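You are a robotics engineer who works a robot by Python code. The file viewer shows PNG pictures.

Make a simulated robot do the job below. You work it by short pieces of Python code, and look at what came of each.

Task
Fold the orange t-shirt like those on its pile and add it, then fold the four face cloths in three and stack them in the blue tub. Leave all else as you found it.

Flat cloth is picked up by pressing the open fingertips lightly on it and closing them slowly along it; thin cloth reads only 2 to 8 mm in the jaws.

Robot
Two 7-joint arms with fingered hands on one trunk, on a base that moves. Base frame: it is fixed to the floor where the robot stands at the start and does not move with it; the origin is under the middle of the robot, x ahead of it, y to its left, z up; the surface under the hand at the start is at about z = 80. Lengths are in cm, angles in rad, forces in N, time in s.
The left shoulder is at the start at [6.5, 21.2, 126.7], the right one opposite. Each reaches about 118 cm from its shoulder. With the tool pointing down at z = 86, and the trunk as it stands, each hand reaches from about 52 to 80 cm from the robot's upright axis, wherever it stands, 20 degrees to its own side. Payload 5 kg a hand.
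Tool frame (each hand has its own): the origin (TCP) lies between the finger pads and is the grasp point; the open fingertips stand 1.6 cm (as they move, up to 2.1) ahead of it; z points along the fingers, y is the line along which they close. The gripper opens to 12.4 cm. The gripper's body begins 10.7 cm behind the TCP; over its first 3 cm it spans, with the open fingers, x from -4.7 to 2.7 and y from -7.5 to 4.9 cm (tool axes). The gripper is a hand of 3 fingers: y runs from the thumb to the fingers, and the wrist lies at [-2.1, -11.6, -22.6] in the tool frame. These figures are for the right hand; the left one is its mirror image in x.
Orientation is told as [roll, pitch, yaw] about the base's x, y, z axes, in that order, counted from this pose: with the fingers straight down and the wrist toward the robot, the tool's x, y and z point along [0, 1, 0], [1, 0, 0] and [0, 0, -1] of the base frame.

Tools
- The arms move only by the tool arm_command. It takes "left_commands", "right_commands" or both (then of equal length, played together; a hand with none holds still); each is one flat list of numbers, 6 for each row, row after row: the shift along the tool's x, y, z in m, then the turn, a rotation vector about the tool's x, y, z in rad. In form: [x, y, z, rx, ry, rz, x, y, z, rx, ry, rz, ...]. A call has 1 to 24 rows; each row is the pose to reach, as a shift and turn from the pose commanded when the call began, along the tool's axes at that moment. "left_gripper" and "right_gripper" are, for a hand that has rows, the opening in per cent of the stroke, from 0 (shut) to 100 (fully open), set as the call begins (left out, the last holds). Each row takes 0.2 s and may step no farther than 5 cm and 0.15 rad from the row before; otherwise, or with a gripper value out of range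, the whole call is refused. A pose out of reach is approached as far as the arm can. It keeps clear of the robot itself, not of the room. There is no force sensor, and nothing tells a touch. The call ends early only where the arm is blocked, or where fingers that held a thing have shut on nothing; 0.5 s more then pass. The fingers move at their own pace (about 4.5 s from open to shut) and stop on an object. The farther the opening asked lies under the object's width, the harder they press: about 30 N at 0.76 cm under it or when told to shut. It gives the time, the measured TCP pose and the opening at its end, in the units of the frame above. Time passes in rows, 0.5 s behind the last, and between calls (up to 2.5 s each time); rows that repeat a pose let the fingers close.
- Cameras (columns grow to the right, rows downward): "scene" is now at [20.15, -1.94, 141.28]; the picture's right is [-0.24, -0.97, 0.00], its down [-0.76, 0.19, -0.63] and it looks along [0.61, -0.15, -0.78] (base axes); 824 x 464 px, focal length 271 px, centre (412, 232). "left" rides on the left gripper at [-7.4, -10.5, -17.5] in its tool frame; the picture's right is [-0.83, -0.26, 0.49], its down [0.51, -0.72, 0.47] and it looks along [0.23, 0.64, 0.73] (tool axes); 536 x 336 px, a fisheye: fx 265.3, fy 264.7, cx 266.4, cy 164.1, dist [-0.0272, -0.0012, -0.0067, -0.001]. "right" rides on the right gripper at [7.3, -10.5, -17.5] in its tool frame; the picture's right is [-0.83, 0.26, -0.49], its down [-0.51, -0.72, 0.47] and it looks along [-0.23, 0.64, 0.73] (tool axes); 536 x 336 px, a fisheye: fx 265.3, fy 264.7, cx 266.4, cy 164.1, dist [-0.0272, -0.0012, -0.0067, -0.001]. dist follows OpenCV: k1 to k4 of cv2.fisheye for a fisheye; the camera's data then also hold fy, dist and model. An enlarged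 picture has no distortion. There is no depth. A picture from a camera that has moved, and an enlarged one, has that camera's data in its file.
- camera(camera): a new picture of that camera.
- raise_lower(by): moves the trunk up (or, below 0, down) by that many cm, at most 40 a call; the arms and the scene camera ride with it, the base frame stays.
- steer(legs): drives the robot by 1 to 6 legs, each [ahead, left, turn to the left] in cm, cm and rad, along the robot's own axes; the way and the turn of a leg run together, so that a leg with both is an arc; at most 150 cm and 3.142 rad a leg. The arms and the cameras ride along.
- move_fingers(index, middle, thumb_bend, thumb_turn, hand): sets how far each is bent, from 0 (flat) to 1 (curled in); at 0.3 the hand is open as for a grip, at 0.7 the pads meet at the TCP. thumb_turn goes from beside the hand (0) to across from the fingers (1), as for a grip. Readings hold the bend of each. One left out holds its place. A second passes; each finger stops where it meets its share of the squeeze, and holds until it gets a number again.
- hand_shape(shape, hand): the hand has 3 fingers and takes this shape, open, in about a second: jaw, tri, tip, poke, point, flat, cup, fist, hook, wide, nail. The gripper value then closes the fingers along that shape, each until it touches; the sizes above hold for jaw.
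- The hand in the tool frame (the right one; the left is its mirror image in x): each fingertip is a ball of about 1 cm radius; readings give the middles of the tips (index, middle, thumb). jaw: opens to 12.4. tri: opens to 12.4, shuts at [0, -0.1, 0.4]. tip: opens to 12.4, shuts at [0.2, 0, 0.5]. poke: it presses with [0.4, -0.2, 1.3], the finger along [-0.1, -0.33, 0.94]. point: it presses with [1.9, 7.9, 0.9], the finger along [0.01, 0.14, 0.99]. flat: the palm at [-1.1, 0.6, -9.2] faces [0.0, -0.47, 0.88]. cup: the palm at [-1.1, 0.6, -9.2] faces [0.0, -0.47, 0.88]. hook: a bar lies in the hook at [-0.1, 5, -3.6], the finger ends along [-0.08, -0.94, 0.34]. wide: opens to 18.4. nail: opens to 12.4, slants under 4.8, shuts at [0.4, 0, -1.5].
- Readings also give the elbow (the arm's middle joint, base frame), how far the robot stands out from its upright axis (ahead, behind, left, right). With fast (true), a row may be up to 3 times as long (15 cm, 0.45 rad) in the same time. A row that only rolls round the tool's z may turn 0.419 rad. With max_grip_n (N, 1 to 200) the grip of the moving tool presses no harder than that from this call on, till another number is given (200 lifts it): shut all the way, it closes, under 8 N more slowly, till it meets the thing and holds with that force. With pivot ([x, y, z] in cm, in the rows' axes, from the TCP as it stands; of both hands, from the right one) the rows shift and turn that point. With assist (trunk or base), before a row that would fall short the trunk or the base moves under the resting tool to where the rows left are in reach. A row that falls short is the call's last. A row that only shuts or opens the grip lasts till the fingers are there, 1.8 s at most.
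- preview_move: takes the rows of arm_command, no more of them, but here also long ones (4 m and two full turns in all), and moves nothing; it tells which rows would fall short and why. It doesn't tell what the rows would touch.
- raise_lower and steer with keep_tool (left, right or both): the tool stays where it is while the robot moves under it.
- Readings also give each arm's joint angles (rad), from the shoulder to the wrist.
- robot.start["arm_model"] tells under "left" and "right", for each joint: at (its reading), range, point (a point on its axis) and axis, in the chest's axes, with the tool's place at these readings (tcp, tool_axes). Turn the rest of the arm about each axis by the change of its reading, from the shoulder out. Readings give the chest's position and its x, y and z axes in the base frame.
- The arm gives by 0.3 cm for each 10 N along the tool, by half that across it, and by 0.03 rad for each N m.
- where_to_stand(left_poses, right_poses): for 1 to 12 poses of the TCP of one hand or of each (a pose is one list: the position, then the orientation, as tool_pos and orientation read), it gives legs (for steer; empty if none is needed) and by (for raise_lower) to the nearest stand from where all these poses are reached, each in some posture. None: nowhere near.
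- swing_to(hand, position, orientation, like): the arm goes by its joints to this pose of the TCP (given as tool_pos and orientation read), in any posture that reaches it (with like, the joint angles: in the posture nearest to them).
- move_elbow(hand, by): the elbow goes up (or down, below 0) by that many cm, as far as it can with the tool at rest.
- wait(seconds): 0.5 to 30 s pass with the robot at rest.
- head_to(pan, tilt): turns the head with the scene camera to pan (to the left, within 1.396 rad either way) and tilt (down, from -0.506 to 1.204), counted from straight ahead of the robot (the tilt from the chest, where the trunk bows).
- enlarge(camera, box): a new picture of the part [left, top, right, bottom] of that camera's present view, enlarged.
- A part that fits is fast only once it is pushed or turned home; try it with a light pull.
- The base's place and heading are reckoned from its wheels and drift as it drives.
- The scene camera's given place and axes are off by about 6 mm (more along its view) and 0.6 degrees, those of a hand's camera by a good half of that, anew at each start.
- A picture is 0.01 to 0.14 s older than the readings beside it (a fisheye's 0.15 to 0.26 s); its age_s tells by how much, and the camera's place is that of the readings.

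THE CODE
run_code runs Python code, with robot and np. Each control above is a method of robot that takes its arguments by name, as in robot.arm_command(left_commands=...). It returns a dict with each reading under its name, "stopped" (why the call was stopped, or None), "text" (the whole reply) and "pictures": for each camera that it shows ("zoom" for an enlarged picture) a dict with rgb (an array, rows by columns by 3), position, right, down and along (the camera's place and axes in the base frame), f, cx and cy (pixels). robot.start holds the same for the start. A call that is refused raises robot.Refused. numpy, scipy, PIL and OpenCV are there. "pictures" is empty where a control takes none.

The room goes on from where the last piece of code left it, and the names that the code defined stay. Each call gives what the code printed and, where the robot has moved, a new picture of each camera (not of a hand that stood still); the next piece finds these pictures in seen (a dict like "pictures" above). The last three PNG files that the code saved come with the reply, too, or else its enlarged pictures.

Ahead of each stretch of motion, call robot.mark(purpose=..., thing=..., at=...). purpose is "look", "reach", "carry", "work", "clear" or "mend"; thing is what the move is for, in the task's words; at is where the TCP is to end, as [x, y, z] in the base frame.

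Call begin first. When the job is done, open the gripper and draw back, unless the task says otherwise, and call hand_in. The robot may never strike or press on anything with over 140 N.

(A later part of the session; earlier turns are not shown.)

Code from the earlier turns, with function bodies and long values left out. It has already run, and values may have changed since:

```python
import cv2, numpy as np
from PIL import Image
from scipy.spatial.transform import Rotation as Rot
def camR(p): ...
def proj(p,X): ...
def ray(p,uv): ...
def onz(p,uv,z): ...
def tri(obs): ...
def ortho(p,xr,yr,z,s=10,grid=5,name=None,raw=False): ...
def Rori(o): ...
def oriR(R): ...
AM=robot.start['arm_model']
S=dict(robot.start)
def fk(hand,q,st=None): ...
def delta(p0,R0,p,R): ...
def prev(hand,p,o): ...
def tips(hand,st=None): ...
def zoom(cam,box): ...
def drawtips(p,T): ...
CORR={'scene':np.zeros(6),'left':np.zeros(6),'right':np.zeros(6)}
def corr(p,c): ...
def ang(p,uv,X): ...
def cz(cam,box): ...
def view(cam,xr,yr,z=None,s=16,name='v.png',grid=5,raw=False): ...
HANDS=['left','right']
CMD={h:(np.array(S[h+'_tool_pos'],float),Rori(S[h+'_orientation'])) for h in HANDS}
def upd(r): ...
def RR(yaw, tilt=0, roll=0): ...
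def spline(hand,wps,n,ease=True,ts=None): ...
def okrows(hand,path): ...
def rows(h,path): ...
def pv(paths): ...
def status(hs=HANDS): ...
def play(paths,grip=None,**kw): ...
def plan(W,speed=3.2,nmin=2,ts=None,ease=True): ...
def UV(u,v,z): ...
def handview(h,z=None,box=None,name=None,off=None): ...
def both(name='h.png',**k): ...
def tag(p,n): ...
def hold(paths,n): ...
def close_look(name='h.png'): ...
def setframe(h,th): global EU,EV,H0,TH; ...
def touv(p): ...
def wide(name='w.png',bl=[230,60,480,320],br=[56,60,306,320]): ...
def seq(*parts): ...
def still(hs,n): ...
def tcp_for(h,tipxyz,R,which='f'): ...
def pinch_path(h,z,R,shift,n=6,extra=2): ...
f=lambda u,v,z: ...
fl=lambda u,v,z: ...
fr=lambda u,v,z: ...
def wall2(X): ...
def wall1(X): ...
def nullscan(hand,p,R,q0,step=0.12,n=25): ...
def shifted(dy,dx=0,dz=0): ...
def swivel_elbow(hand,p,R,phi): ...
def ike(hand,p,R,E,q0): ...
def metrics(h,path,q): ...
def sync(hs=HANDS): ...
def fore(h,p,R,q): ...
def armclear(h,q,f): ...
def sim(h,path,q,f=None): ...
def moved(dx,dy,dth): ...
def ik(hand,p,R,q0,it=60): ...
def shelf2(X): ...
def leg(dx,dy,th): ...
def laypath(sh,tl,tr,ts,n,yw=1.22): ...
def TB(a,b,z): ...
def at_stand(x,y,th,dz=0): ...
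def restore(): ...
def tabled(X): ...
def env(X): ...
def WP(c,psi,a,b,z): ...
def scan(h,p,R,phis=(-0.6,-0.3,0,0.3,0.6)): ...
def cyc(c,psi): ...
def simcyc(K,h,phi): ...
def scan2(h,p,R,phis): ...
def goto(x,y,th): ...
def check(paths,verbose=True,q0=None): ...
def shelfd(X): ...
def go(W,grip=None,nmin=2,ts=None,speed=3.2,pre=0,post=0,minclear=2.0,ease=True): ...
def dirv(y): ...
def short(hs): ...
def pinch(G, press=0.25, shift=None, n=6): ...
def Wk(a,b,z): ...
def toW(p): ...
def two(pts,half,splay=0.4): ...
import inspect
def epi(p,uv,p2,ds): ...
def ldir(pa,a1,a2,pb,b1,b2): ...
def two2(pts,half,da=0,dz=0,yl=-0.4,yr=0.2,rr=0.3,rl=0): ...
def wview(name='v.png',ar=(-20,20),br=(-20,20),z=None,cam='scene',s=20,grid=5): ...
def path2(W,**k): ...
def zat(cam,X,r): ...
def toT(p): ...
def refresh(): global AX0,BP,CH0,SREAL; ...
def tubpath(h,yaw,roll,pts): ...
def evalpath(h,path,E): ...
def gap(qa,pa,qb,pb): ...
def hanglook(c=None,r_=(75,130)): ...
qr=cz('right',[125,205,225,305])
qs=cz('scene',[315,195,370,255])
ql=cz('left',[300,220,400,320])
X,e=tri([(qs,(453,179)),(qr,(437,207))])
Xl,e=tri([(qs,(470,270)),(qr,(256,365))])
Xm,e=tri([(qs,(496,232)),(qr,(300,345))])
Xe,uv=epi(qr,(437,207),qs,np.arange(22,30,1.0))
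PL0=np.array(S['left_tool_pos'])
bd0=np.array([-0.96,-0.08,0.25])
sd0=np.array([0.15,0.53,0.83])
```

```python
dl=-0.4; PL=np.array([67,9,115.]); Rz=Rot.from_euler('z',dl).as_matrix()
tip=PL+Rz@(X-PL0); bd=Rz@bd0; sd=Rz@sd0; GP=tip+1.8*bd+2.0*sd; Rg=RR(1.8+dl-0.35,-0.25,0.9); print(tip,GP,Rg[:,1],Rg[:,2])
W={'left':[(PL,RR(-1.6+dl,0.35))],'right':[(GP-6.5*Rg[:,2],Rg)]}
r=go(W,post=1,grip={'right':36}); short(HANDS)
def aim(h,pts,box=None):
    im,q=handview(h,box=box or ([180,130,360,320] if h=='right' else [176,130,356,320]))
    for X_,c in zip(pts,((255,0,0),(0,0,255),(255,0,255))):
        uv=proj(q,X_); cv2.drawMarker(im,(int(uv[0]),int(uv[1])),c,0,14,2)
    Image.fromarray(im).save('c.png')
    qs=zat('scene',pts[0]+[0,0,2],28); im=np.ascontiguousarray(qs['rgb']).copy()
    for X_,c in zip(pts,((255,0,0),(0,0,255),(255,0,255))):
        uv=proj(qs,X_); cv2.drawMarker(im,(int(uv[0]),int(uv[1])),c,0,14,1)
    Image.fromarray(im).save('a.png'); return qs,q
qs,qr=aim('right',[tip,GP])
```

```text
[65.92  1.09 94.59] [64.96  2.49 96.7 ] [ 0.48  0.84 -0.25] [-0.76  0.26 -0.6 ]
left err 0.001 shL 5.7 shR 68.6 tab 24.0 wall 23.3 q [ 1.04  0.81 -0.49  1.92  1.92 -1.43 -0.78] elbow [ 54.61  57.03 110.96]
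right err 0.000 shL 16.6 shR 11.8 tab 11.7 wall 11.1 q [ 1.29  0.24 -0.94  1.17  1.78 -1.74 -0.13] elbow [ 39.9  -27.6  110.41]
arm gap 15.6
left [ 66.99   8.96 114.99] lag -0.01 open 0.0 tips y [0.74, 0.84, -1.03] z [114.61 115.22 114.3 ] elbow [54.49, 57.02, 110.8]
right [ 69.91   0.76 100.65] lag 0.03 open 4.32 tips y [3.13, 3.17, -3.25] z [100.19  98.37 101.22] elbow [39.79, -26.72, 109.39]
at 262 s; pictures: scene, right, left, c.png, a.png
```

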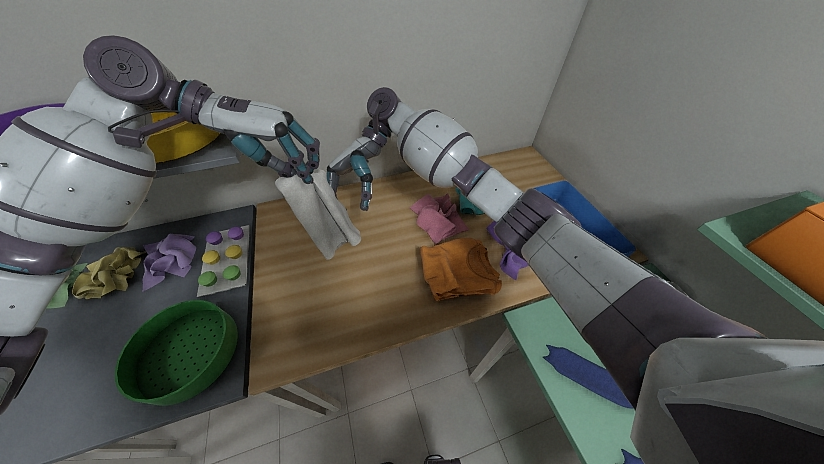

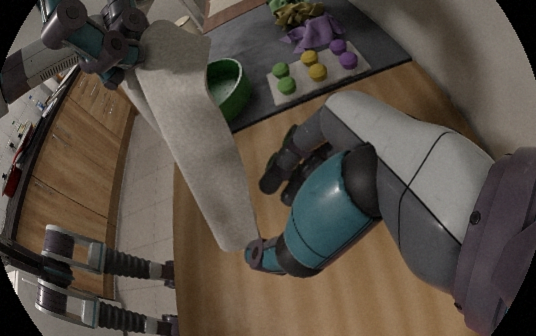

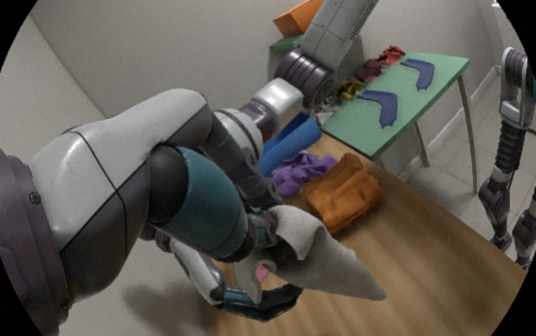

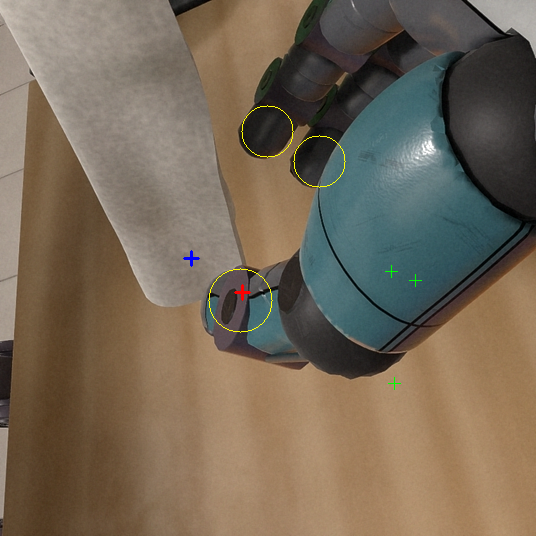

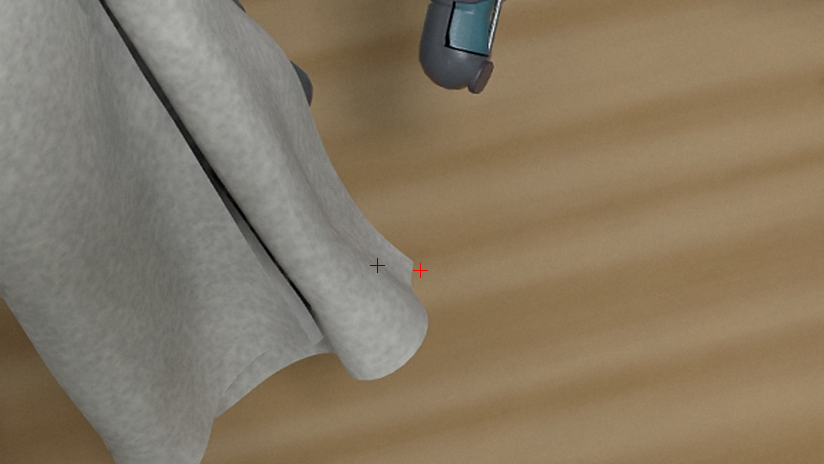

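```python
GP2=GP+np.array([0.25,0.25,0.1])
r=go({'right':[(GP2,Rg)]},nmin=4)
r=play(still(['right'],7),grip={'right':0}); short(['right'])
qs,qr=aim('right',[tip,GP2])
```

```text
right err 0.001 shL 16.7 shR 17.3 tab 17.2 wall 11.9 q [ 1.16  0.27 -0.89  1.32  1.71 -1.71 -0.08] elbow [ 36.06 -27.96 105.67]
right [65.24  2.75 96.77] lag -0.03 open 0.0 tips y [1.08, 0.4, -0.8] z [96.79 95.1  96.81] elbow [36.01, -27.82, 105.5]
at 267 s; pictures: scene, right, c.png, a.png
```

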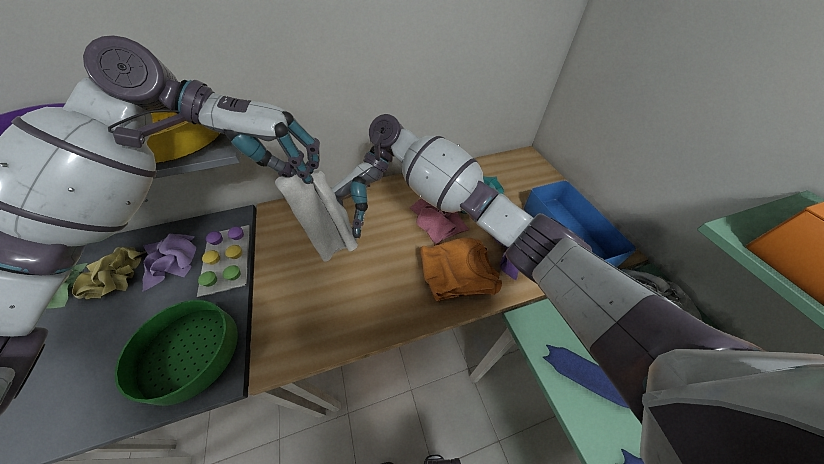

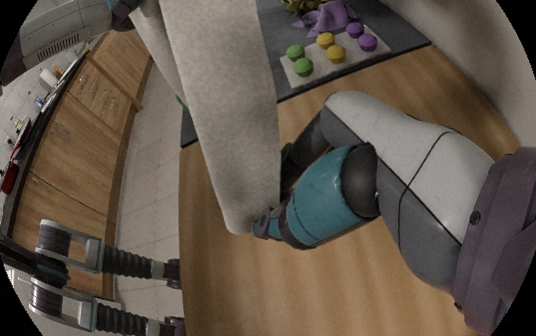

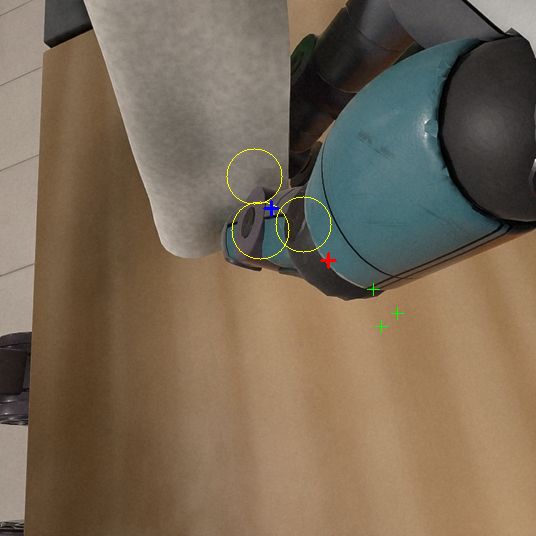

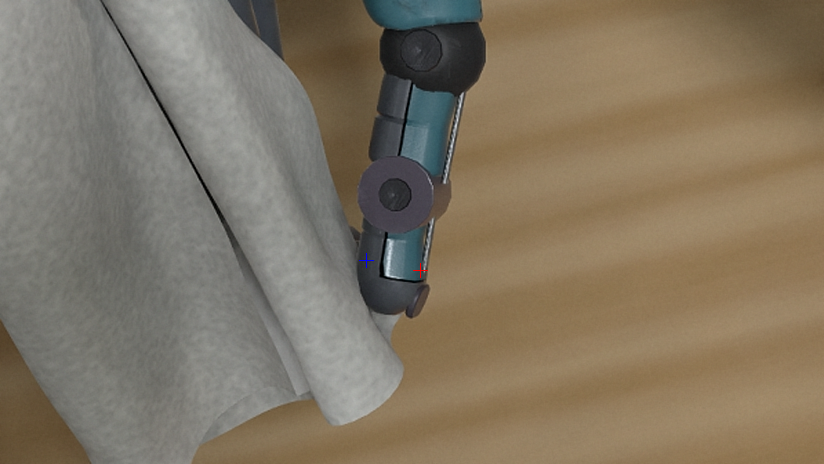

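```python
W={'left':[((67,11,112),RR(-1.6,0.3)),((67.5,11.5,106),RR(-1.1,0.25,-0.15))],
   'right':[((66.5,-3,103),RR(0.55,0.0,0.65)),((68,-6,114.5),RR(-0.1,0.22,0.3))]}
pp=plan(W); print([round(float(np.linalg.norm(a[0]-b[0])),1) for a,b in zip(pp['left'],pp['right'])])
robot.mark(purpose='work',thing='grey face cloth',at=[68,-6,114.5])
r=go(W)
W={'left':[((68,15,106),RR(-0.9,0.2,-0.35)),((70,16,101),RR(-0.6,0.15,-0.7))]}
robot.mark(purpose='reach',thing='grey face cloth',at=[70,2,96])
r=go(W,pre=3,post=2,grip={'left':36}); short(HANDS)
def hanglook(h='left'):
    c=np.array(S[h+'_tool_pos'])-[0,0,17]; o='right' if h=='left' else 'left'
    p=corr(robot.camera(camera='scene')['pictures']['scene'],CORR['scene']); u=proj(p,c)
    qs=cz('scene',[u[0]-50,u[1]-58,u[0]+50,u[1]+52]); Image.fromarray(qs['rgb']).save('a.png')
    qq={h:zat(h,c,75),o:zat(o,c-[0,0,4],85)}; Image.fromarray(np.hstack([qq['left']['rgb'],qq['right']['rgb']])).save('b.png')
    return qs,qq['left'],qq['right']
qs,ql,qr=hanglook('right')
```

```text
[19.0, 18.7, 18.3, 17.8, 17.4, 16.9, 16.4, 16.2, 16.4, 16.9, 17.6, 18.3, 18.9, 19.5]
left err 0.001 shL 6.2 shR 68.8 tab 23.9 wall 23.9 q [ 0.73  1.01 -0.46  2.23  1.25 -1.    0.12] elbow [ 46.18  66.71 111.01]
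right err 0.000 shL 18.4 shR 2.1 tab 15.8 wall 16.8 q [ 1.11  0.6  -0.73  2.21  0.7  -1.43  0.93] elbow [ 25.77 -39.8  108.01]
arm gap 14.8
left err 0.000 shL 5.3 shR 70.5 tab 24.4 wall 27.0 q [ 0.42  1.07 -0.28  2.09  1.46 -0.74  0.39] elbow [ 39.46  70.95 110.37]
left [ 70.02  16.04 100.94] lag -0.06 open 4.58 tips y [3.17, 3.19, -3.41] z [101.62 100.15 100.17] elbow [39.39, 70.88, 110.29]
right [ 68.    -6.01 114.53] lag 0.03 open 0.0 tips y [1.08, 0.38, -0.82] z [114.51 113.73 114.02] elbow [25.6, -39.61, 107.71]
at 275 s; pictures: scene, right, left, a.png, b.png
```

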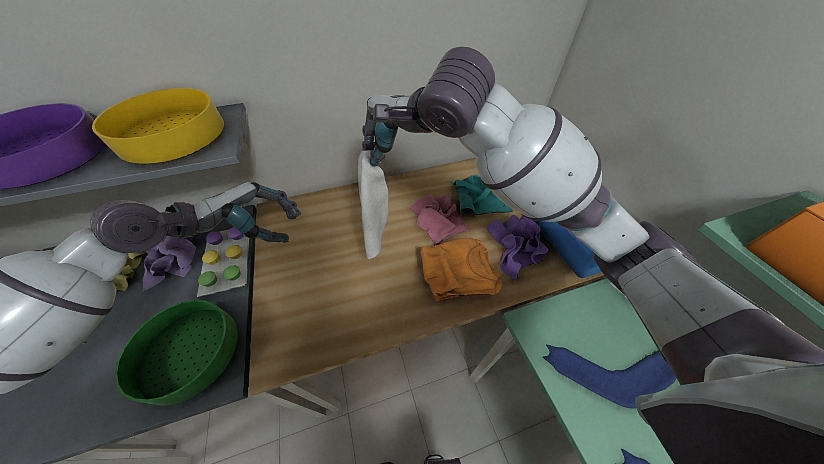

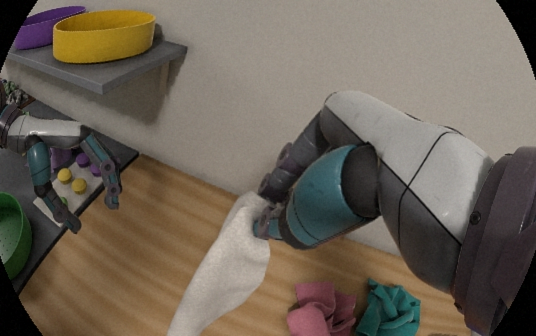

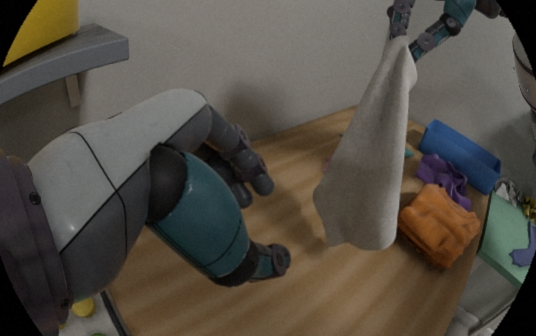

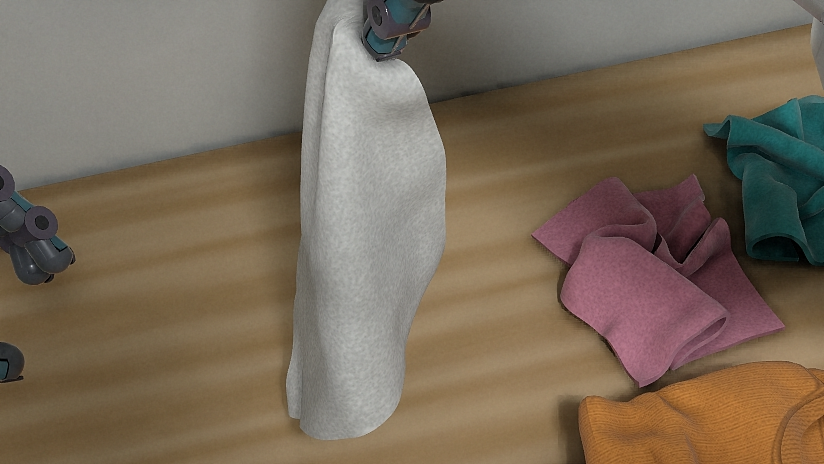

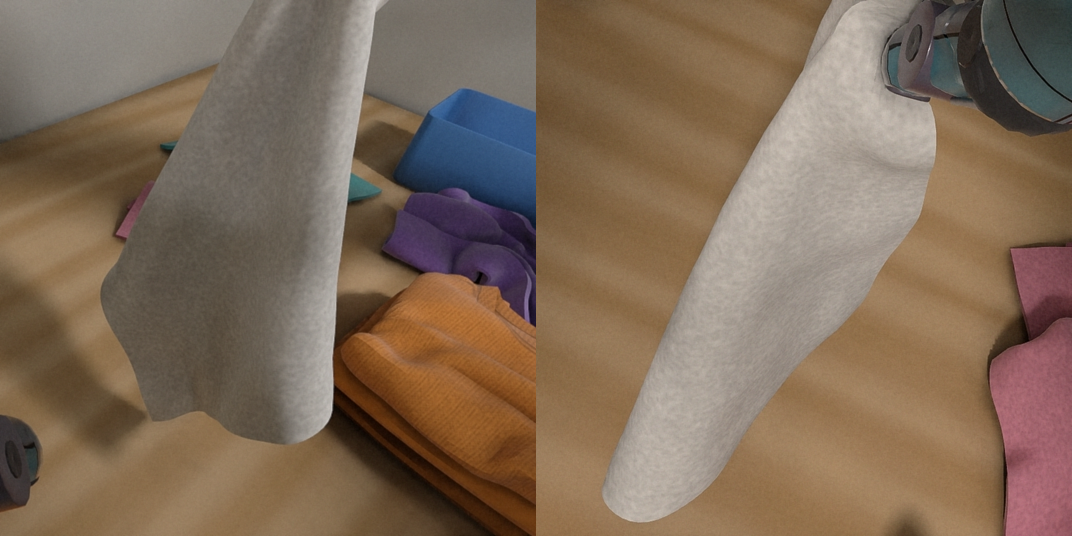

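```python
print(S['right_joint angles'], armclear('right',np.array(S['right_joint angles']),shelf2))
for P in ((72,0,114.5),(76,2,114.5),(70,4,114.5)):
  for yaw,t,ro in ((0.6,0.2,-0.1),(0.9,0.3,0),(1.2,0.4,0),(0.6,0.4,-0.3),(1.2,0.7,0)):
    pp=plan({'right':[(P,RR(yaw,t,ro))]}); print(P,yaw,t,ro,end=' '); check(pp)
```

```text
[1.101, 0.593, -0.719, 2.215, 0.698, -1.424, 0.927] 2.854820302639604
(72, 0, 114.5) 0.6 0.2 -0.1 right err 0.001 shL 19.3 shR 2.8 tab 19.6 wall 26.0 q [ 1.31  0.51 -0.91  2.03  0.94 -1.3   0.27] elbow [ 33.   -38.12 113.47]
(72, 0, 114.5) 0.9 0.3 0 right err 0.001 shL 19.6 shR 1.8 tab 19.5 wall 25.6 q [ 1.27  0.54 -0.84  1.91  1.33 -1.14 -0.16] elbow [ 31.2  -38.91 112.33]
(72, 0, 114.5) 1.2 0.4 0 right err 0.000 shL 19.8 shR 1.0 tab 19.4 wall 25.4 q [ 1.25  0.5  -0.79  1.76  1.66 -1.18 -0.59] elbow [ 31.86 -37.65 111.25]
(72, 0, 114.5) 0.6 0.4 -0.3 right err 0.001 shL 19.4 shR 2.8 tab 19.5 wall 27.3 q [ 1.24  0.56 -0.96  2.17  0.6  -1.17  0.36] elbow [ 29.83 -39.36 111.37]
(72, 0, 114.5) 1.2 0.7 0 right err 0.000 shL 20.2 shR 0.5 tab 18.1 wall 25.8 q [ 1.1   0.53 -0.7   1.76  1.87 -1.   -0.82] elbow [ 27.69 -37.39 106.61]
(76, 2, 114.5) 0.6 0.2 -0.1 right err 0.001 shL 15.7 shR 3.0 tab 19.6 wall 22.4 q [ 1.35  0.43 -0.94  1.93  0.92 -1.28  0.24] elbow [ 35.99 -35.61 114.05]
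(76, 2, 114.5) 0.9 0.3 0 right err 0.001 shL 16.1 shR 2.8 tab 19.5 wall 22.0 q [ 1.31  0.46 -0.87  1.8   1.32 -1.14 -0.19] elbow [ 34.47 -36.38 112.87]
(76, 2, 114.5) 1.2 0.4 0 right err 0.000 shL 16.3 shR 2.1 tab 19.4 wall 21.7 q [ 1.29  0.42 -0.81  1.65  1.64 -1.18 -0.62] elbow [ 35.16 -35.03 111.95]
(76, 2, 114.5) 0.6 0.4 -0.3 right err 0.001 shL 15.8 shR 3.0 tab 19.5 wall 23.7 q [ 1.28  0.49 -0.99  2.07  0.58 -1.15  0.34] elbow [ 33.02 -37.   111.79]
(76, 2, 114.5) 1.2 0.7 0 right err 0.000 shL 16.7 shR 1.9 tab 18.7 wall 22.2 q [ 1.15  0.45 -0.73  1.66  1.85 -1.01 -0.84] elbow [ 31.26 -34.93 107.15]
(70, 4, 114.5) 0.6 0.2 -0.1 right err 0.001 shL 17.2 shR 2.9 tab 19.6 wall 28.4 q [ 1.32  0.46 -0.94  2.09  0.88 -1.35  0.35] elbow [ 34.43 -36.5  112.99]
(70, 4, 114.5) 0.9 0.3 0 right err 0.001 shL 17.5 shR 2.5 tab 19.4 wall 28.2 q [ 1.27  0.51 -0.87  1.98  1.26 -1.15 -0.06] elbow [ 32.03 -37.88 111.8 ]
(70, 4, 114.5) 1.2 0.4 0 right err 0.001 shL 17.6 shR 1.6 tab 19.3 wall 27.7 q [ 1.24  0.49 -0.82  1.84  1.6  -1.15 -0.5 ] elbow [ 32.18 -37.02 110.75]
(70, 4, 114.5) 0.6 0.4 -0.3 right err 0.001 shL 17.4 shR 3.0 tab 19.4 wall 28.6 q [ 1.25  0.51 -1.01  2.22  0.53 -1.24  0.43] elbow [ 31.65 -37.53 110.83]
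(70, 4, 114.5) 1.2 0.7 0 right err 0.000 shL 18.0 shR 1.2 tab 17.8 wall 26.7 q [ 1.09  0.52 -0.75  1.84  1.81 -0.93 -0.74] elbow [ 27.57 -37.19 106.29]
at 275 s; pictures: none, as the robot has not moved
```

```python
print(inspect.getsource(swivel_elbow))
for by in (-10,-14):
  q0=swivel_elbow('right',np.array(S['right_joint angles']),by)
  q0=q0[0] if isinstance(q0,tuple) else q0
  print(by,q0,fk('right',q0)[2][3])
  for yaw,t,ro in ((0.6,0.1,-0.2),(0.9,0.1,-0.1),(1.2,0.2,0),(0.6,0.2,-0.4)):
    pp=plan({'right':[((70,0,114.5),RR(yaw,t,ro))]}); print(yaw,t,ro,end=' '); check(pp,q0={'right':q0})
```

```text
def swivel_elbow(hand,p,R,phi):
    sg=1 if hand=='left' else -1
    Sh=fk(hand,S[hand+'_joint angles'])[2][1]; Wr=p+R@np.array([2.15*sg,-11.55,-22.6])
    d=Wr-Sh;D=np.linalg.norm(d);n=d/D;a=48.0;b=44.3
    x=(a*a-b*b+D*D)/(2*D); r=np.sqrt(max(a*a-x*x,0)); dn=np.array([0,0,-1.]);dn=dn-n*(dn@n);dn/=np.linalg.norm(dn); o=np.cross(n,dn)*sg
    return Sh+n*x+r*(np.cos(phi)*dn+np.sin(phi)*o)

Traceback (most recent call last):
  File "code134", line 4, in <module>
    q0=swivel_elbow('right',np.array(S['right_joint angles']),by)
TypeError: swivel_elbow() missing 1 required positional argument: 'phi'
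at 275 s; pictures: none, as the robot has not moved
```

```python
def q_elbow(h,by,q=None):
    q=np.array(S[h+'_joint angles'] if q is None else q); p,R,P,A=fk(h,q); z0=P[3][2]; lim=np.array(AM[h]['range'])
    for i in range(200):
        pp,Rr,P,A=fk(h,q); rem=z0+by-P[3][2]
        if abs(rem)<0.2: break
        J=np.vstack([np.cross(A,pp-P).T/30,A.T]); n=np.linalg.svd(J)[2][-1]; dz=(fk(h,q+1e-3*n)[2][3][2]-P[3][2])/1e-3
        if abs(dz)<0.5: break
        q2=q+n*np.clip(rem/dz,-0.03,0.03)
        if (q2<lim[:,0]).any() or (q2>lim[:,1]).any(): break
        q,_=ik(h,p,R,q2)
    return q
for by in (-8,-12):
  q0=q_elbow('right',by); print(by,q0,fk('right',q0)[2][3])
  for yaw,t,ro in ((0.6,0.1,-0.2),(0.9,0.1,-0.1),(1.2,0.2,0),(0.6,0.2,-0.4)):
    pp=plan({'right':[((70,0,114.5),RR(yaw,t,ro))]}); print(yaw,t,ro,end=' '); check(pp,q0={'right':q0})
```

```text
-8 [ 0.93  0.37 -0.48  2.22  0.59 -1.6   0.7 ] [ 26.9  -30.63  99.68]
0.6 0.1 -0.2 right err 0.001 shL 19.6 shR 12.2 tab 11.8 wall 27.9 q [ 1.2   0.36 -0.75  2.08  0.78 -1.6   0.14] elbow [ 34.85 -31.92 107.87]
0.9 0.1 -0.1 right err 0.001 shL 20.1 shR 11.3 tab 11.6 wall 27.5 q [ 1.19  0.36 -0.68  1.96  1.1  -1.54 -0.15] elbow [ 34.56 -32.43 108.04]
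1.2 0.2 0 right err 0.001 shL 20.4 shR 11.1 tab 11.5 wall 26.9 q [ 1.18  0.34 -0.61  1.8   1.41 -1.54 -0.48] elbow [ 34.82 -31.64 107.54]
0.6 0.2 -0.4 right err 0.001 shL 19.6 shR 11.3 tab 11.7 wall 28.5 q [ 1.18  0.39 -0.84  2.18  0.55 -1.54  0.15] elbow [ 33.37 -33.   107.29]
-12 [ 0.85  0.2  -0.34  2.22  0.49 -1.7   0.52] [ 28.09 -22.73  95.77]
0.6 0.1 -0.2 right err 0.001 shL 19.6 shR 18.8 tab 7.8 wall 27.9 q [ 1.09  0.24 -0.62  2.08  0.68 -1.72  0.02] elbow [ 35.07 -26.4  103.42]
0.9 0.1 -0.1 right err 0.001 shL 20.1 shR 18.4 tab 7.7 wall 27.5 q [ 1.1   0.24 -0.54  1.96  0.99 -1.68 -0.24] elbow [ 35.25 -26.8  103.88]
1.2 0.2 0 right err 0.001 shL 20.4 shR 18.6 tab 7.5 wall 26.9 q [ 1.1   0.21 -0.46  1.8   1.29 -1.69 -0.51] elbow [ 35.76 -26.13 103.95]
0.6 0.2 -0.4 right err 0.001 shL 19.6 shR 17.1 tab 7.7 wall 28.5 q [ 1.06  0.28 -0.71  2.18  0.48 -1.62  0.01] elbow [ 33.11 -27.88 102.57]
at 275 s; pictures: none, as the robot has not moved
```

```python
robot.mark(purpose='work',thing='grey face cloth',at=[70,-3,114.5])
r=robot.move_elbow(hand='right',by=-8); upd(r); print(r['stopped'],S['right_elbow'])
r=go({'right':[((70,-3,114.5),RR(0.85,0.1,-0.2))]},post=1); short(['right'])
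qs,ql,qr=hanglook('right')
```

```text
None [26.8, -31.28, 100.2]
right err 0.001 shL 22.2 shR 8.8 tab 12.2 wall 27.6 q [ 1.2   0.43 -0.7   2.02  1.02 -1.5  -0.14] elbow [ 32.72 -35.   108.8 ]
right [ 70.    -3.02 114.5 ] lag 0.00 open 0.0 tips y [1.08, 0.38, -0.88] z [113.94 114.37 113.98] elbow [32.6, -34.99, 108.71]
at 280 s; pictures: scene, right, a.png, b.png
```

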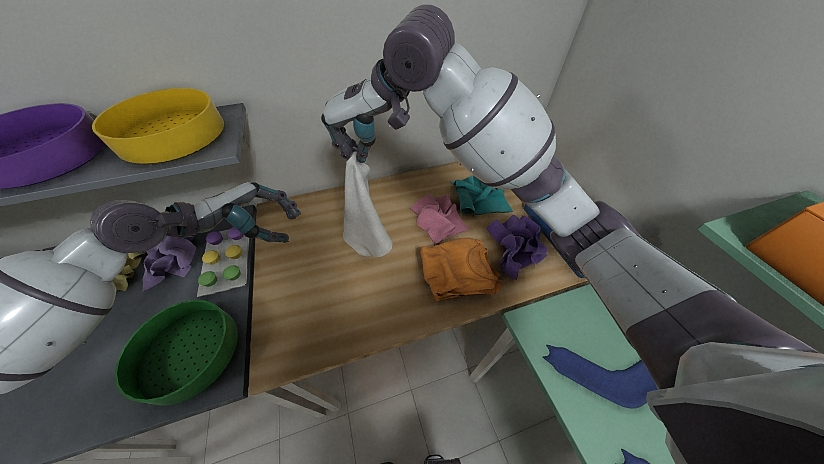

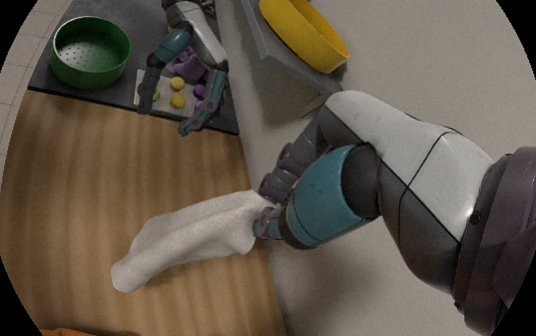

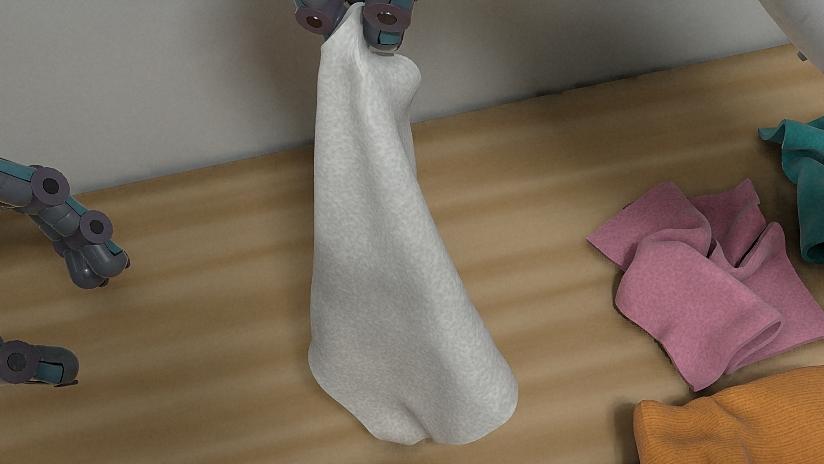

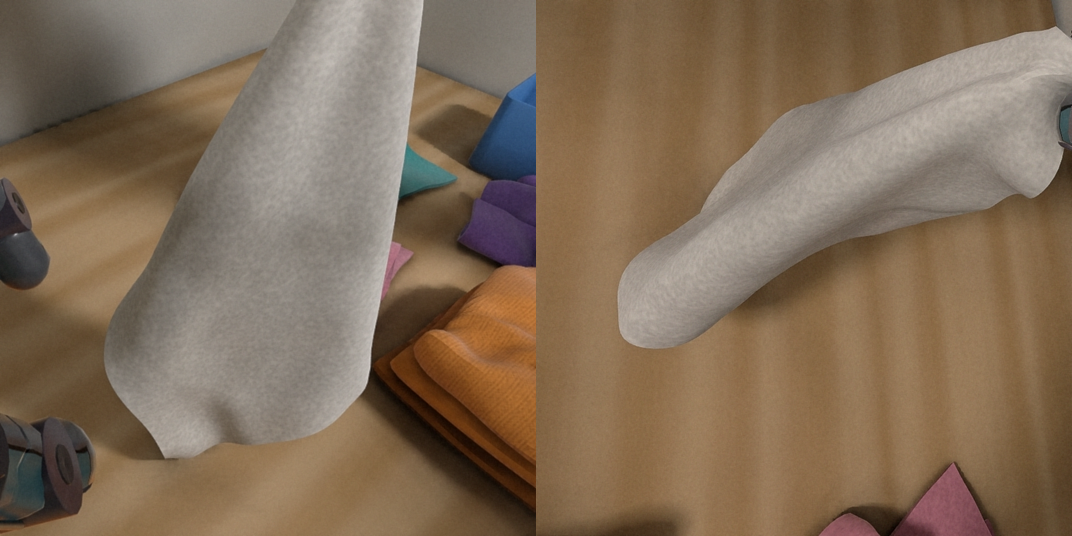

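```python
def lean(R,v):  # lean the whole pose by the rotation vector v (base axes)
    return Rot.from_rotvec(v).as_matrix()@R
for yaw in (-1.5,-1.9,-2.3):
  for t,ro in ((-0.45,0.3),(-0.3,0.5),(-0.6,0.4)):
    P=(70,-4,114.5); pp=plan({'right':[(P,RR(-0.3,0,0.15)),(P,RR(yaw,t,ro))],'left':[CMD['left']]*2},ts=[1,2]); print(yaw,t,ro,len(pp['right']),end=' '); check({'right':pp['right']})
```

```text
-1.5 -0.45 0.3 27 right err 0.001 shL 22.3 shR 7.5 tab 18.1 wall 25.3 q [ 1.82  0.53 -1.43  1.96  1.27 -1.75  2.69] elbow [ 37.36 -40.16 132.61]
-1.5 -0.3 0.5 27 right err 0.001 shL 22.3 shR 7.3 tab 18.1 wall 25.4 q [ 1.91  0.51 -1.58  2.08  1.09 -1.74  2.9 ] elbow [ 38.02 -39.45 136.02]
-1.5 -0.6 0.4 29 right err 0.001 shL 22.3 shR 7.4 tab 18.0 wall 25.3 q [ 1.61  0.57 -1.2   2.02  1.17 -1.75  2.7 ] elbow [ 35.01 -41.17 124.74]
-1.9 -0.45 0.3 35 right err 0.137 shL 22.3 shR 7.5 tab 18.0 wall 25.4 q [ 1.91  0.5  -1.53  1.88  1.39 -1.75  2.95] elbow [ 38.56 -38.9  136.27]
-1.9 -0.3 0.5 35 right err 0.296 shL 22.3 shR 7.4 tab 18.0 wall 25.4 q [ 1.97  0.48 -1.62  1.9   1.27 -1.74  2.93] elbow [ 38.93 -38.2  138.86]
-1.9 -0.6 0.4 37 right err 0.174 shL 22.3 shR 7.4 tab 18.0 wall 25.4 q [ 1.65  0.57 -1.26  1.97  1.19 -1.75  2.95] elbow [ 35.49 -41.14 126.46]
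-2.3 -0.45 0.3 43 right err 0.396 shL 22.3 shR 7.5 tab 18.0 wall 23.1 q [ 2.25  0.37 -1.94  1.64  1.85 -1.54  2.98] elbow [ 39.52 -33.53 150.11]
-2.3 -0.3 0.5 43 right err 0.567 shL 22.3 shR 7.4 tab 18.0 wall 20.9 q [ 2.17  0.28 -1.86  1.54  1.65 -1.77  2.93] elbow [ 43.03 -30.08 147.58]
-2.3 -0.6 0.4 44 right err 0.498 shL 22.3 shR 7.5 tab 17.9 wall 25.3 q [ 1.58  0.57 -1.17  1.88  1.17 -1.74  2.96] elbow [ 34.67 -41.17 123.63]
at 280 s; pictures: none, as the robot has not moved
```

```python
for yaw in (2.3,2.7,3.0):
  for t,ro in ((-0.1,-0.4),(0.1,-0.3),(0.3,-0.2),(0.3,-0.5),(0.5,0)):
    P=(68,-3,114.5); pp=plan({'right':[(P,RR(yaw,t,ro))]}); print(yaw,t,ro,len(pp['right']),end=' '); check({'right':pp['right']})
```

```text
2.3 -0.1 -0.4 15 right err 0.001 shL 22.3 shR 8.0 tab 20.4 wall 24.2 q [ 1.38  0.42 -0.83  1.72  1.74 -1.75 -1.57] elbow [ 36.82 -35.56 115.35]
2.3 0.1 -0.3 15 right err 0.000 shL 22.4 shR 8.3 tab 20.4 wall 19.5 q [ 1.44  0.42 -0.92  1.57  1.95 -1.75 -1.55] elbow [ 37.95 -35.77 117.9 ]
2.3 0.3 -0.2 15 right err 0.000 shL 22.4 shR 8.5 tab 20.3 wall 14.9 q [ 1.54  0.42 -1.08  1.41  2.2  -1.75 -1.58] elbow [ 39.2  -35.91 121.25]
2.3 0.3 -0.5 15 right err 0.000 shL 22.5 shR 7.6 tab 19.2 wall 19.4 q [ 1.26  0.39 -0.69  1.56  1.99 -1.73 -1.61] elbow [ 35.29 -34.03 110.8 ]
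2.3 0.5 0 16 right err 0.001 shL 22.4 shR 8.7 tab 20.3 wall 9.6 q [ 1.87  0.36 -1.73  1.19  2.75 -1.75 -1.8 ] elbow [ 42.87 -33.95 134.14]
2.7 -0.1 -0.4 20 right err 0.001 shL 22.3 shR 8.1 tab 20.4 wall 20.1 q [ 1.62  0.46 -1.16  1.59  2.02 -1.75 -1.99] elbow [ 38.74 -37.61 124.76]
2.7 0.1 -0.3 19 right err 0.000 shL 22.4 shR 8.4 tab 20.4 wall 15.3 q [ 1.79  0.42 -1.44  1.42  2.3  -1.75 -2.03] elbow [ 40.94 -36.31 131.39]
2.7 0.3 -0.2 19 right err 0.000 shL 22.4 shR 8.6 tab 20.3 wall 10.9 q [ 2.09  0.28 -2.01  1.24  2.78 -1.75 -2.27] elbow [ 43.91 -30.82 143.04]
2.7 0.3 -0.5 19 right err 0.000 shL 22.4 shR 8.0 tab 19.6 wall 13.2 q [ 1.7   0.45 -1.38  1.34  2.47 -1.75 -2.12] elbow [ 39.73 -37.19 127.61]
2.7 0.5 0 20 right err 0.218 shL 22.4 shR 8.8 tab 20.4 wall 9.7 q [ 2.08  0.26 -2.04  1.29  2.8  -1.74 -2.14] elbow [ 44.36 -30.15 142.92]
3.0 -0.1 -0.4 22 right err 0.001 shL 22.4 shR 8.1 tab 20.4 wall 17.7 q [ 1.84  0.44 -1.49  1.5   2.21 -1.75 -2.36] elbow [ 40.49 -36.91 133.64]
3.0 0.1 -0.3 22 right err 0.000 shL 22.4 shR 8.4 tab 20.4 wall 13.4 q [ 2.11  0.3  -1.95  1.33  2.58 -1.74 -2.5 ] elbow [ 43.34 -31.27 144.12]
3.0 0.3 -0.2 22 right err 0.130 shL 22.4 shR 8.7 tab 20.4 wall 11.0 q [ 2.18  0.22 -2.12  1.32  2.72 -1.75 -2.51] elbow [ 44.48 -27.96 147.07]
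3.0 0.3 -0.5 22 right err 0.072 shL 22.4 shR 8.1 tab 19.9 wall 11.0 q [ 2.06  0.33 -1.99  1.29  2.79 -1.75 -2.6 ] elbow [ 42.85 -32.73 142.03]
3.0 0.5 0 23 right err 0.323 shL 22.2 shR 8.9 tab 20.4 wall 9.6 q [ 2.2   0.16 -2.19  1.36  2.77 -1.75 -2.4 ] elbow [ 45.29 -25.73 148.15]
at 280 s; pictures: none, as the robot has not moved
```

```python
def clothmask(q):
    hsv=cv2.cvtColor(np.ascontiguousarray(q['rgb']),cv2.COLOR_RGB2HSV); m=(hsv[...,1]<75).astype(np.uint8)
    return cv2.morphologyEx(m,cv2.MORPH_CLOSE,np.ones((5,5)))
def hull(qs_,c,zs,mask=clothmask,r=16,s=10):
    out=[]
    ms=[mask(q) for q in qs_]
    for z in zs:
        xs=np.arange(c[0]+r,c[0]-r,-1/s); ys=np.arange(c[1]+r,c[1]-r,-1/s); Y,X_=np.meshgrid(ys,xs); im=np.zeros(X_.shape+(3,),np.uint8)
        for i,(q,m) in enumerate(zip(qs_,ms)):
            uv=proj(q,np.stack([X_,Y,np.full_like(X_,z)],-1)).astype(np.float32)
            im[...,i]=cv2.remap(m,uv[...,0],uv[...,1],cv2.INTER_NEAREST,borderValue=1)*200
        im[im.min(-1)>0]=255
        for k in range(-15,16,5): im[(r+k)*s,:]//=2; im[:,(r+k)*s]//=2
        cv2.putText(im,str(z),(3,14),0,0.5,(255,255,255),1); out.append(im)
    return np.hstack(out)
qr=cz('right',[90,150,300,330])
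Image.fromarray(hull([qs,ql,qr],(70,-3),(86,90,94,100))).save('c.png'); Image.fromarray(qr['rgb']).save('b.png'); print(qr['position'],ql['position'])
```

```text
[ 53.81  -5.21 128.77] [ 62.74  27.53 116.82]
at 281 s; pictures: c.png, b.png
```

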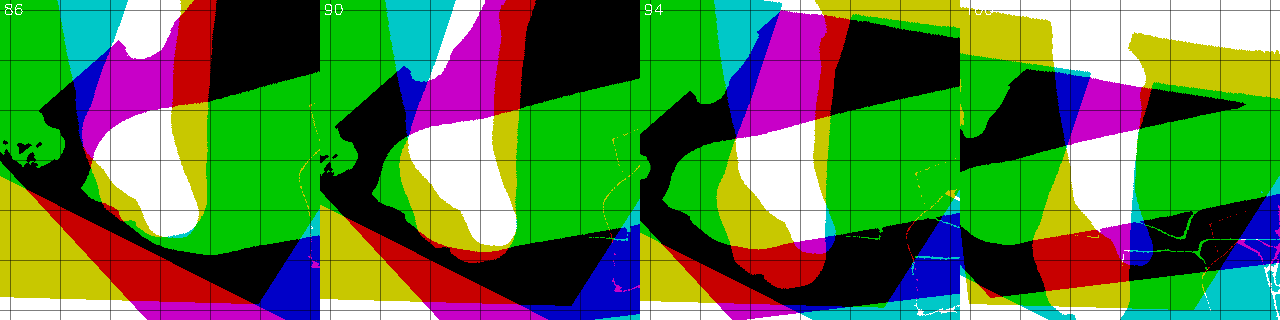

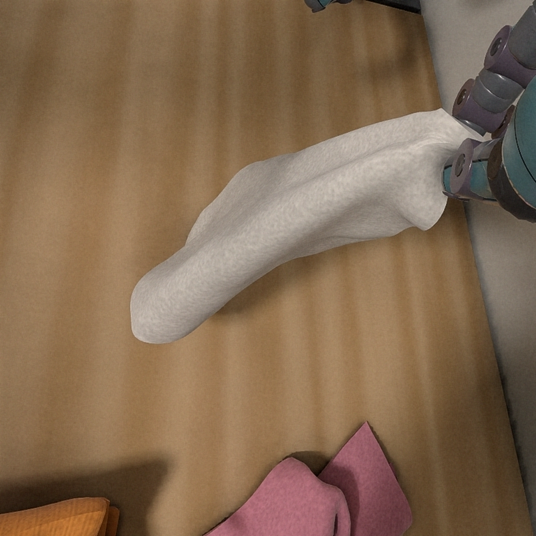

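```python
for P in ((76,2,114.5),(80,0,114.5),(74,6,114.5)):
  for yaw,t,ro in ((-1.45,-0.45,0.3),(-1.45,-0.7,0.3),(-1.45,-0.5,0.7),(-1.7,-0.7,0.7)):
    gp=np.array(P)+[-3,-3,-19]; R=RR(0.4,0.1,-0.9)
    pp=plan({'right':[(P,RR(-0.3,0,0.15)),(P,RR(yaw,t,ro))],'left':[CMD['left'],(gp-6*R[:,2],R)]},ts=[1,2]); print(P,yaw,t,ro,len(pp['right'])); check(pp)
```

```text
(76, 2, 114.5) -1.45 -0.45 0.3 26
right err 0.001 shL 15.8 shR 9.5 tab 19.0 wall 20.4 q [ 1.8   0.36 -1.41  1.78  1.23 -1.74  2.62] elbow [ 42.73 -34.08 131.86]
left err 0.000 shL 5.3 shR 63.7 tab 13.2 wall 27.0 q [ 0.28  0.25 -0.31  2.3  -0.17 -1.17  1.46] elbow [26.02 43.31 87.06]
arm gap 14.5
(76, 2, 114.5) -1.45 -0.7 0.3 29
right err 0.001 shL 15.8 shR 9.5 tab 19.0 wall 20.0 q [ 1.58  0.39 -1.13  1.77  1.22 -1.75  2.53] elbow [ 40.51 -34.96 122.79]
left err 0.000 shL 5.3 shR 63.7 tab 13.2 wall 27.0 q [ 0.28  0.25 -0.31  2.3  -0.17 -1.17  1.46] elbow [25.87 43.13 87.  ]
arm gap 15.0
(76, 2, 114.5) -1.45 -0.5 0.7 30
right err 0.001 shL 15.8 shR 9.4 tab 18.9 wall 20.4 q [ 1.58  0.41 -1.27  2.    0.81 -1.75  2.88] elbow [ 40.02 -35.47 122.58]
left err 0.000 shL 5.3 shR 63.7 tab 13.2 wall 27.0 q [ 0.28  0.25 -0.31  2.3  -0.17 -1.17  1.46] elbow [25.87 43.12 87.  ]
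arm gap 8.9
(76, 2, 114.5) -1.7 -0.7 0.7 37
right err 0.115 shL 15.8 shR 9.4 tab 18.9 wall 20.4 q [ 1.39  0.39 -1.06  1.98  0.75 -1.75  2.96] elbow [ 37.99 -33.96 114.89]
left err 0.001 shL 5.3 shR 63.7 tab 13.2 wall 27.0 q [ 0.28  0.24 -0.3   2.3  -0.17 -1.17  1.45] elbow [25.67 42.87 86.92]
arm gap 9.2
(80, 0, 114.5) -1.45 -0.45 0.3 26
right err 0.001 shL 16.7 shR 9.5 tab 20.0 wall 16.1 q [ 1.77  0.34 -1.37  1.67  1.18 -1.74  2.51] elbow [ 43.27 -33.23 130.61]
left err 0.000 shL 5.3 shR 63.6 tab 10.0 wall 24.7 q [ 0.37  0.24 -0.32  2.2  -0.15 -1.16  1.47] elbow [29.78 41.42 87.46]
arm gap 14.5
(80, 0, 114.5) -1.45 -0.7 0.3 29
right err 0.001 shL 16.7 shR 9.5 tab 20.0 wall 15.8 q [ 1.57  0.36 -1.1   1.65  1.19 -1.75  2.43] elbow [ 41.38 -33.7  122.39]
left err 0.000 shL 5.3 shR 63.6 tab 10.1 wall 24.7 q [ 0.37  0.24 -0.32  2.2  -0.15 -1.16  1.46] elbow [29.64 41.25 87.4 ]
arm gap 15.0
(80, 0, 114.5) -1.45 -0.5 0.7 30
right err 0.001 shL 16.7 shR 9.5 tab 20.0 wall 16.1 q [ 1.5   0.38 -1.16  1.89  0.74 -1.75  2.73] elbow [ 40.1 -34.  119.4]
left err 0.000 shL 5.3 shR 63.6 tab 10.1 wall 24.7 q [ 0.37  0.24 -0.32  2.2  -0.15 -1.16  1.46] elbow [29.65 41.25 87.4 ]
arm gap 8.9
(80, 0, 114.5) -1.7 -0.7 0.7 37
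right err 0.055 shL 16.7 shR 9.4 tab 19.9 wall 16.2 q [ 1.42  0.36 -1.06  1.88  0.74 -1.75  2.95] elbow [ 39.4  -33.03 116.12]
left err 0.001 shL 5.3 shR 63.6 tab 10.1 wall 24.7 q [ 0.37  0.23 -0.31  2.2  -0.15 -1.16  1.46] elbow [29.47 41.02 87.33]
arm gap 8.9
(74, 6, 114.5) -1.45 -0.45 0.3 26
right err 0.001 shL 13.2 shR 9.6 tab 18.7 wall 23.0 q [ 1.82  0.32 -1.44  1.82  1.25 -1.75  2.71] elbow [ 44.06 -32.26 132.81]
left err 0.000 shL 5.3 shR 66.7 tab 14.2 wall 27.0 q [ 0.2   0.3  -0.25  2.37 -0.12 -1.15  1.45] elbow [23.16 46.9  87.54]
arm gap 14.5
(74, 6, 114.5) -1.45 -0.7 0.3 29
right err 0.001 shL 13.2 shR 9.5 tab 18.5 wall 22.7 q [ 1.59  0.36 -1.17  1.83  1.23 -1.75  2.63] elbow [ 41.66 -33.67 123.26]
left err 0.001 shL 5.3 shR 66.8 tab 14.2 wall 27.0 q [ 0.2   0.29 -0.24  2.37 -0.12 -1.15  1.45] elbow [23.01 46.69 87.47]
arm gap 15.0
(74, 6, 114.5) -1.45 -0.5 0.7 30
right err 0.029 shL 13.2 shR 9.5 tab 18.6 wall 23.0 q [ 1.62  0.37 -1.33  2.03  0.84 -1.75  2.95] elbow [ 41.52 -34.14 124.06]
left err 0.001 shL 5.3 shR 66.8 tab 14.2 wall 27.0 q [ 0.2   0.29 -0.24  2.37 -0.12 -1.15  1.45] elbow [23.01 46.69 87.47]
arm gap 9.2
(74, 6, 114.5) -1.7 -0.7 0.7 37
right err 0.185 shL 13.2 shR 9.4 tab 18.5 wall 23.1 q [ 1.33  0.35 -1.04  2.02  0.7  -1.75  2.95] elbow [ 38.1  -32.06 112.46]
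left err 0.001 shL 5.3 shR 66.8 tab 14.2 wall 27.0 q [ 0.19  0.29 -0.24  2.37 -0.12 -1.15  1.44] elbow [22.8  46.41 87.38]
arm gap 9.4
at 281 s; pictures: none, as the robot has not moved
```

```python
P=(78,0,114.5)
W={'right':[((75,-1,114.5),RR(-0.3,-0.15,0.15)),(P,RR(-1.45,-0.62,0.35))],'left':[((68,14,100),RR(-0.35,0.12,-0.75)),((68,11,99.5),RR(0.0,0.1,-0.85))]}
robot.mark(purpose='reach',thing='grey face cloth',at=[75,-3,96])
r=go(W,ts=[1,2],post=1,ease=False); short(HANDS)
qs,ql,qr=hanglook('right')
```

```text
right err 0.000 shL 18.0 shR 10.1 tab 20.2 wall 18.9 q [ 1.61  0.39 -1.17  1.75  1.15 -1.75  2.53] elbow [ 40.73 -35.09 123.96]
left err 0.000 shL 5.7 shR 72.0 tab 17.5 wall 27.4 q [ 0.2   0.67 -0.15  2.34  0.48 -0.93  1.25] elbow [29.45 61.77 95.71]
arm gap 20.8
left [68.03 11.01 99.53] lag 0.03 open 4.58 tips y [3.17, 3.19, -3.41] z [100.19  98.46  98.96] elbow [29.5, 61.8, 95.69]
right [ 78.01  -0.01 114.5 ] lag 0.00 open 0.0 tips y [0.92, 0.38, -0.81] z [113.73 113.49 114.62] elbow [40.8, -34.3, 122.21]
at 286 s; pictures: scene, right, left, a.png, b.png
```

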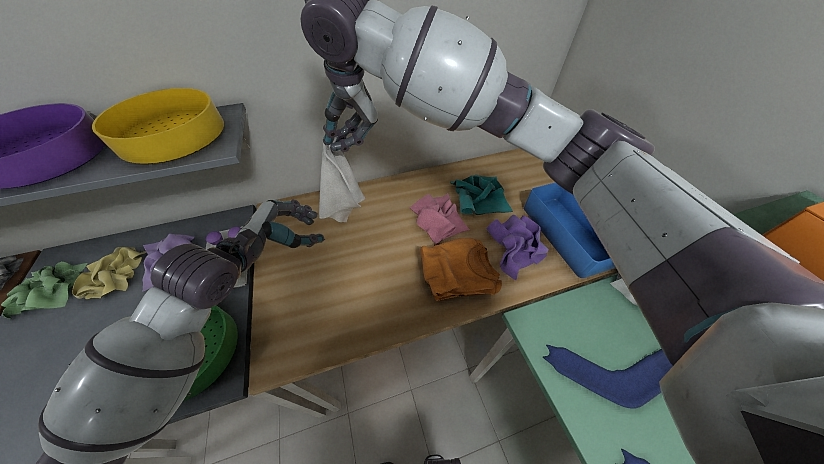

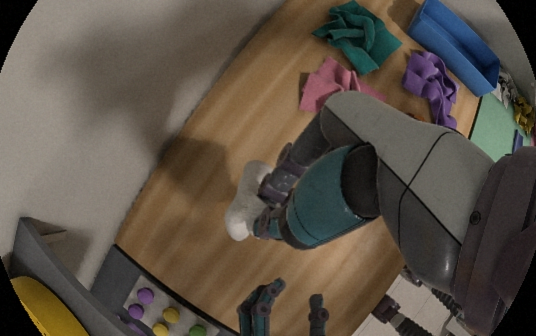

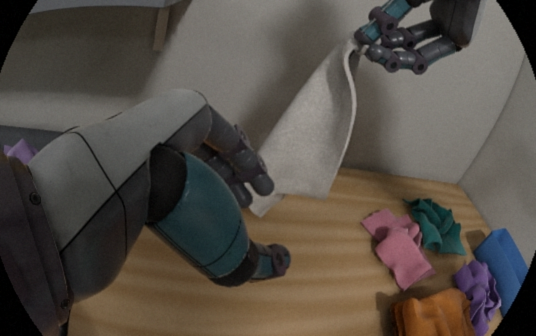

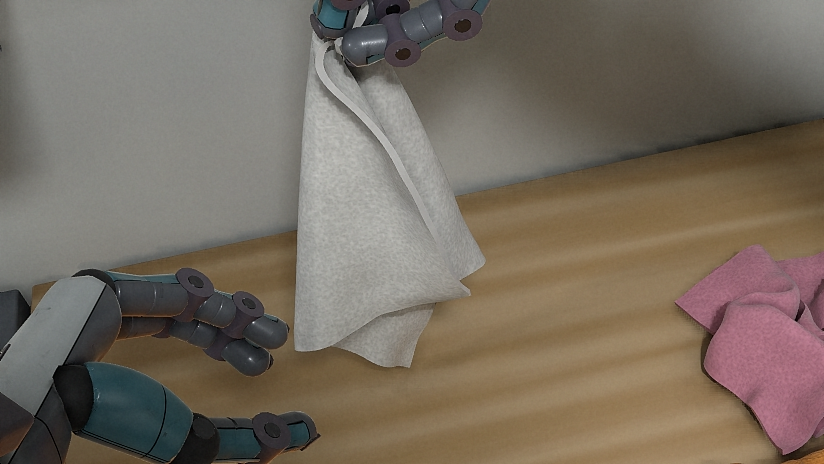

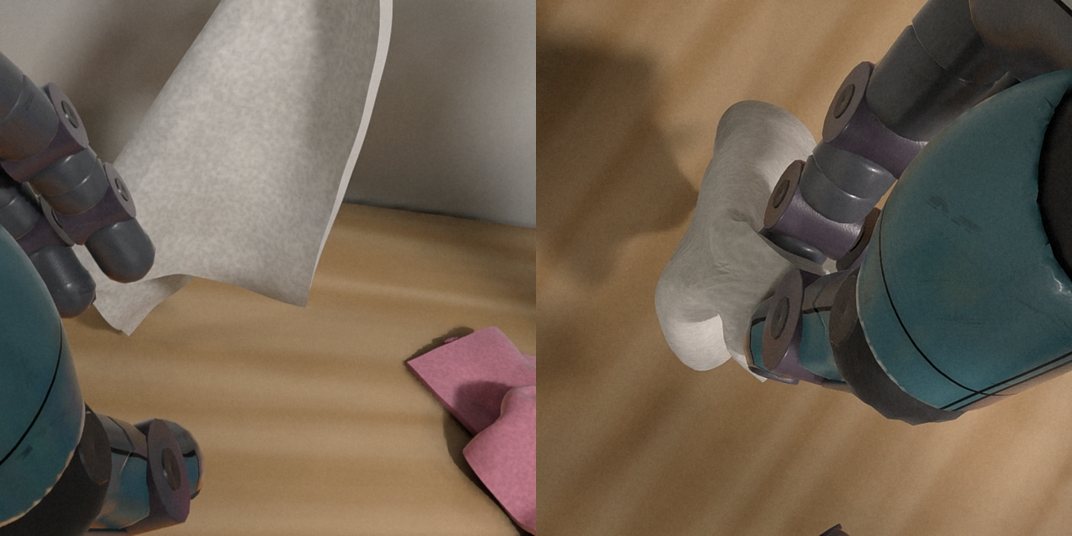

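```python
tip,e=tri([(qs,(470,293)),(ql,(306,305))]); print(tip,e)
print('bottom',ldir(qs,(470,293),(420,303),ql,(306,305),(240,285)))
print('side',ldir(qs,(468,290),(440,255),ql,(306,305),(322,240)))
print('diag',tri([(qs,(410,367)),(ql,(130,334))]))
for uv in ((380,316),(340,343),(297,350)):
    o,d=ray(qs,uv); print(uv,[((o+d*(z-o[2])/d[2]).round(1), proj(ql,o+d*(z-o[2])/d[2]).round()) for z in (90,92,94)])
a=zat('scene',tip+[0,0,12],32); Image.fromarray(a['rgb']).save('a.png'); b=zat('left',np.array(S['right_tool_pos'])-[0,0,4],45); Image.fromarray(b['rgb']).save('b.png')
```

```text
[75.74 -2.66 93.03] [0.52, 0.52]
bottom (array([-0.5 ,  0.62,  0.61]), np.float64(0.1840532492918522))
side (array([-0.04,  0.32,  0.95]), np.float64(0.6993203641745934))
diag (array([81.76,  1.74, 82.59]), [0.35, 0.35])
(380, 316) [(array([80.1,  3. , 90. ]), array([154., 274.])), (array([78.2,  3.2, 92. ]), array([175., 275.])), (array([76.2,  3.4, 94. ]), array([199., 276.]))]
(340, 343) [(array([78.9,  6.3, 90. ]), array([102., 293.])), (array([77. ,  6.4, 92. ]), array([121., 295.])), (array([75.1,  6.5, 94. ]), array([144., 297.]))]
(297, 350) [(array([79.6,  9.1, 90. ]), array([ 43., 284.])), (array([77.7,  9.1, 92. ]), array([ 61., 285.])), (array([75.7,  9.1, 94. ]), array([ 81., 287.]))]
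at 289 s; pictures: a.png, b.png
```

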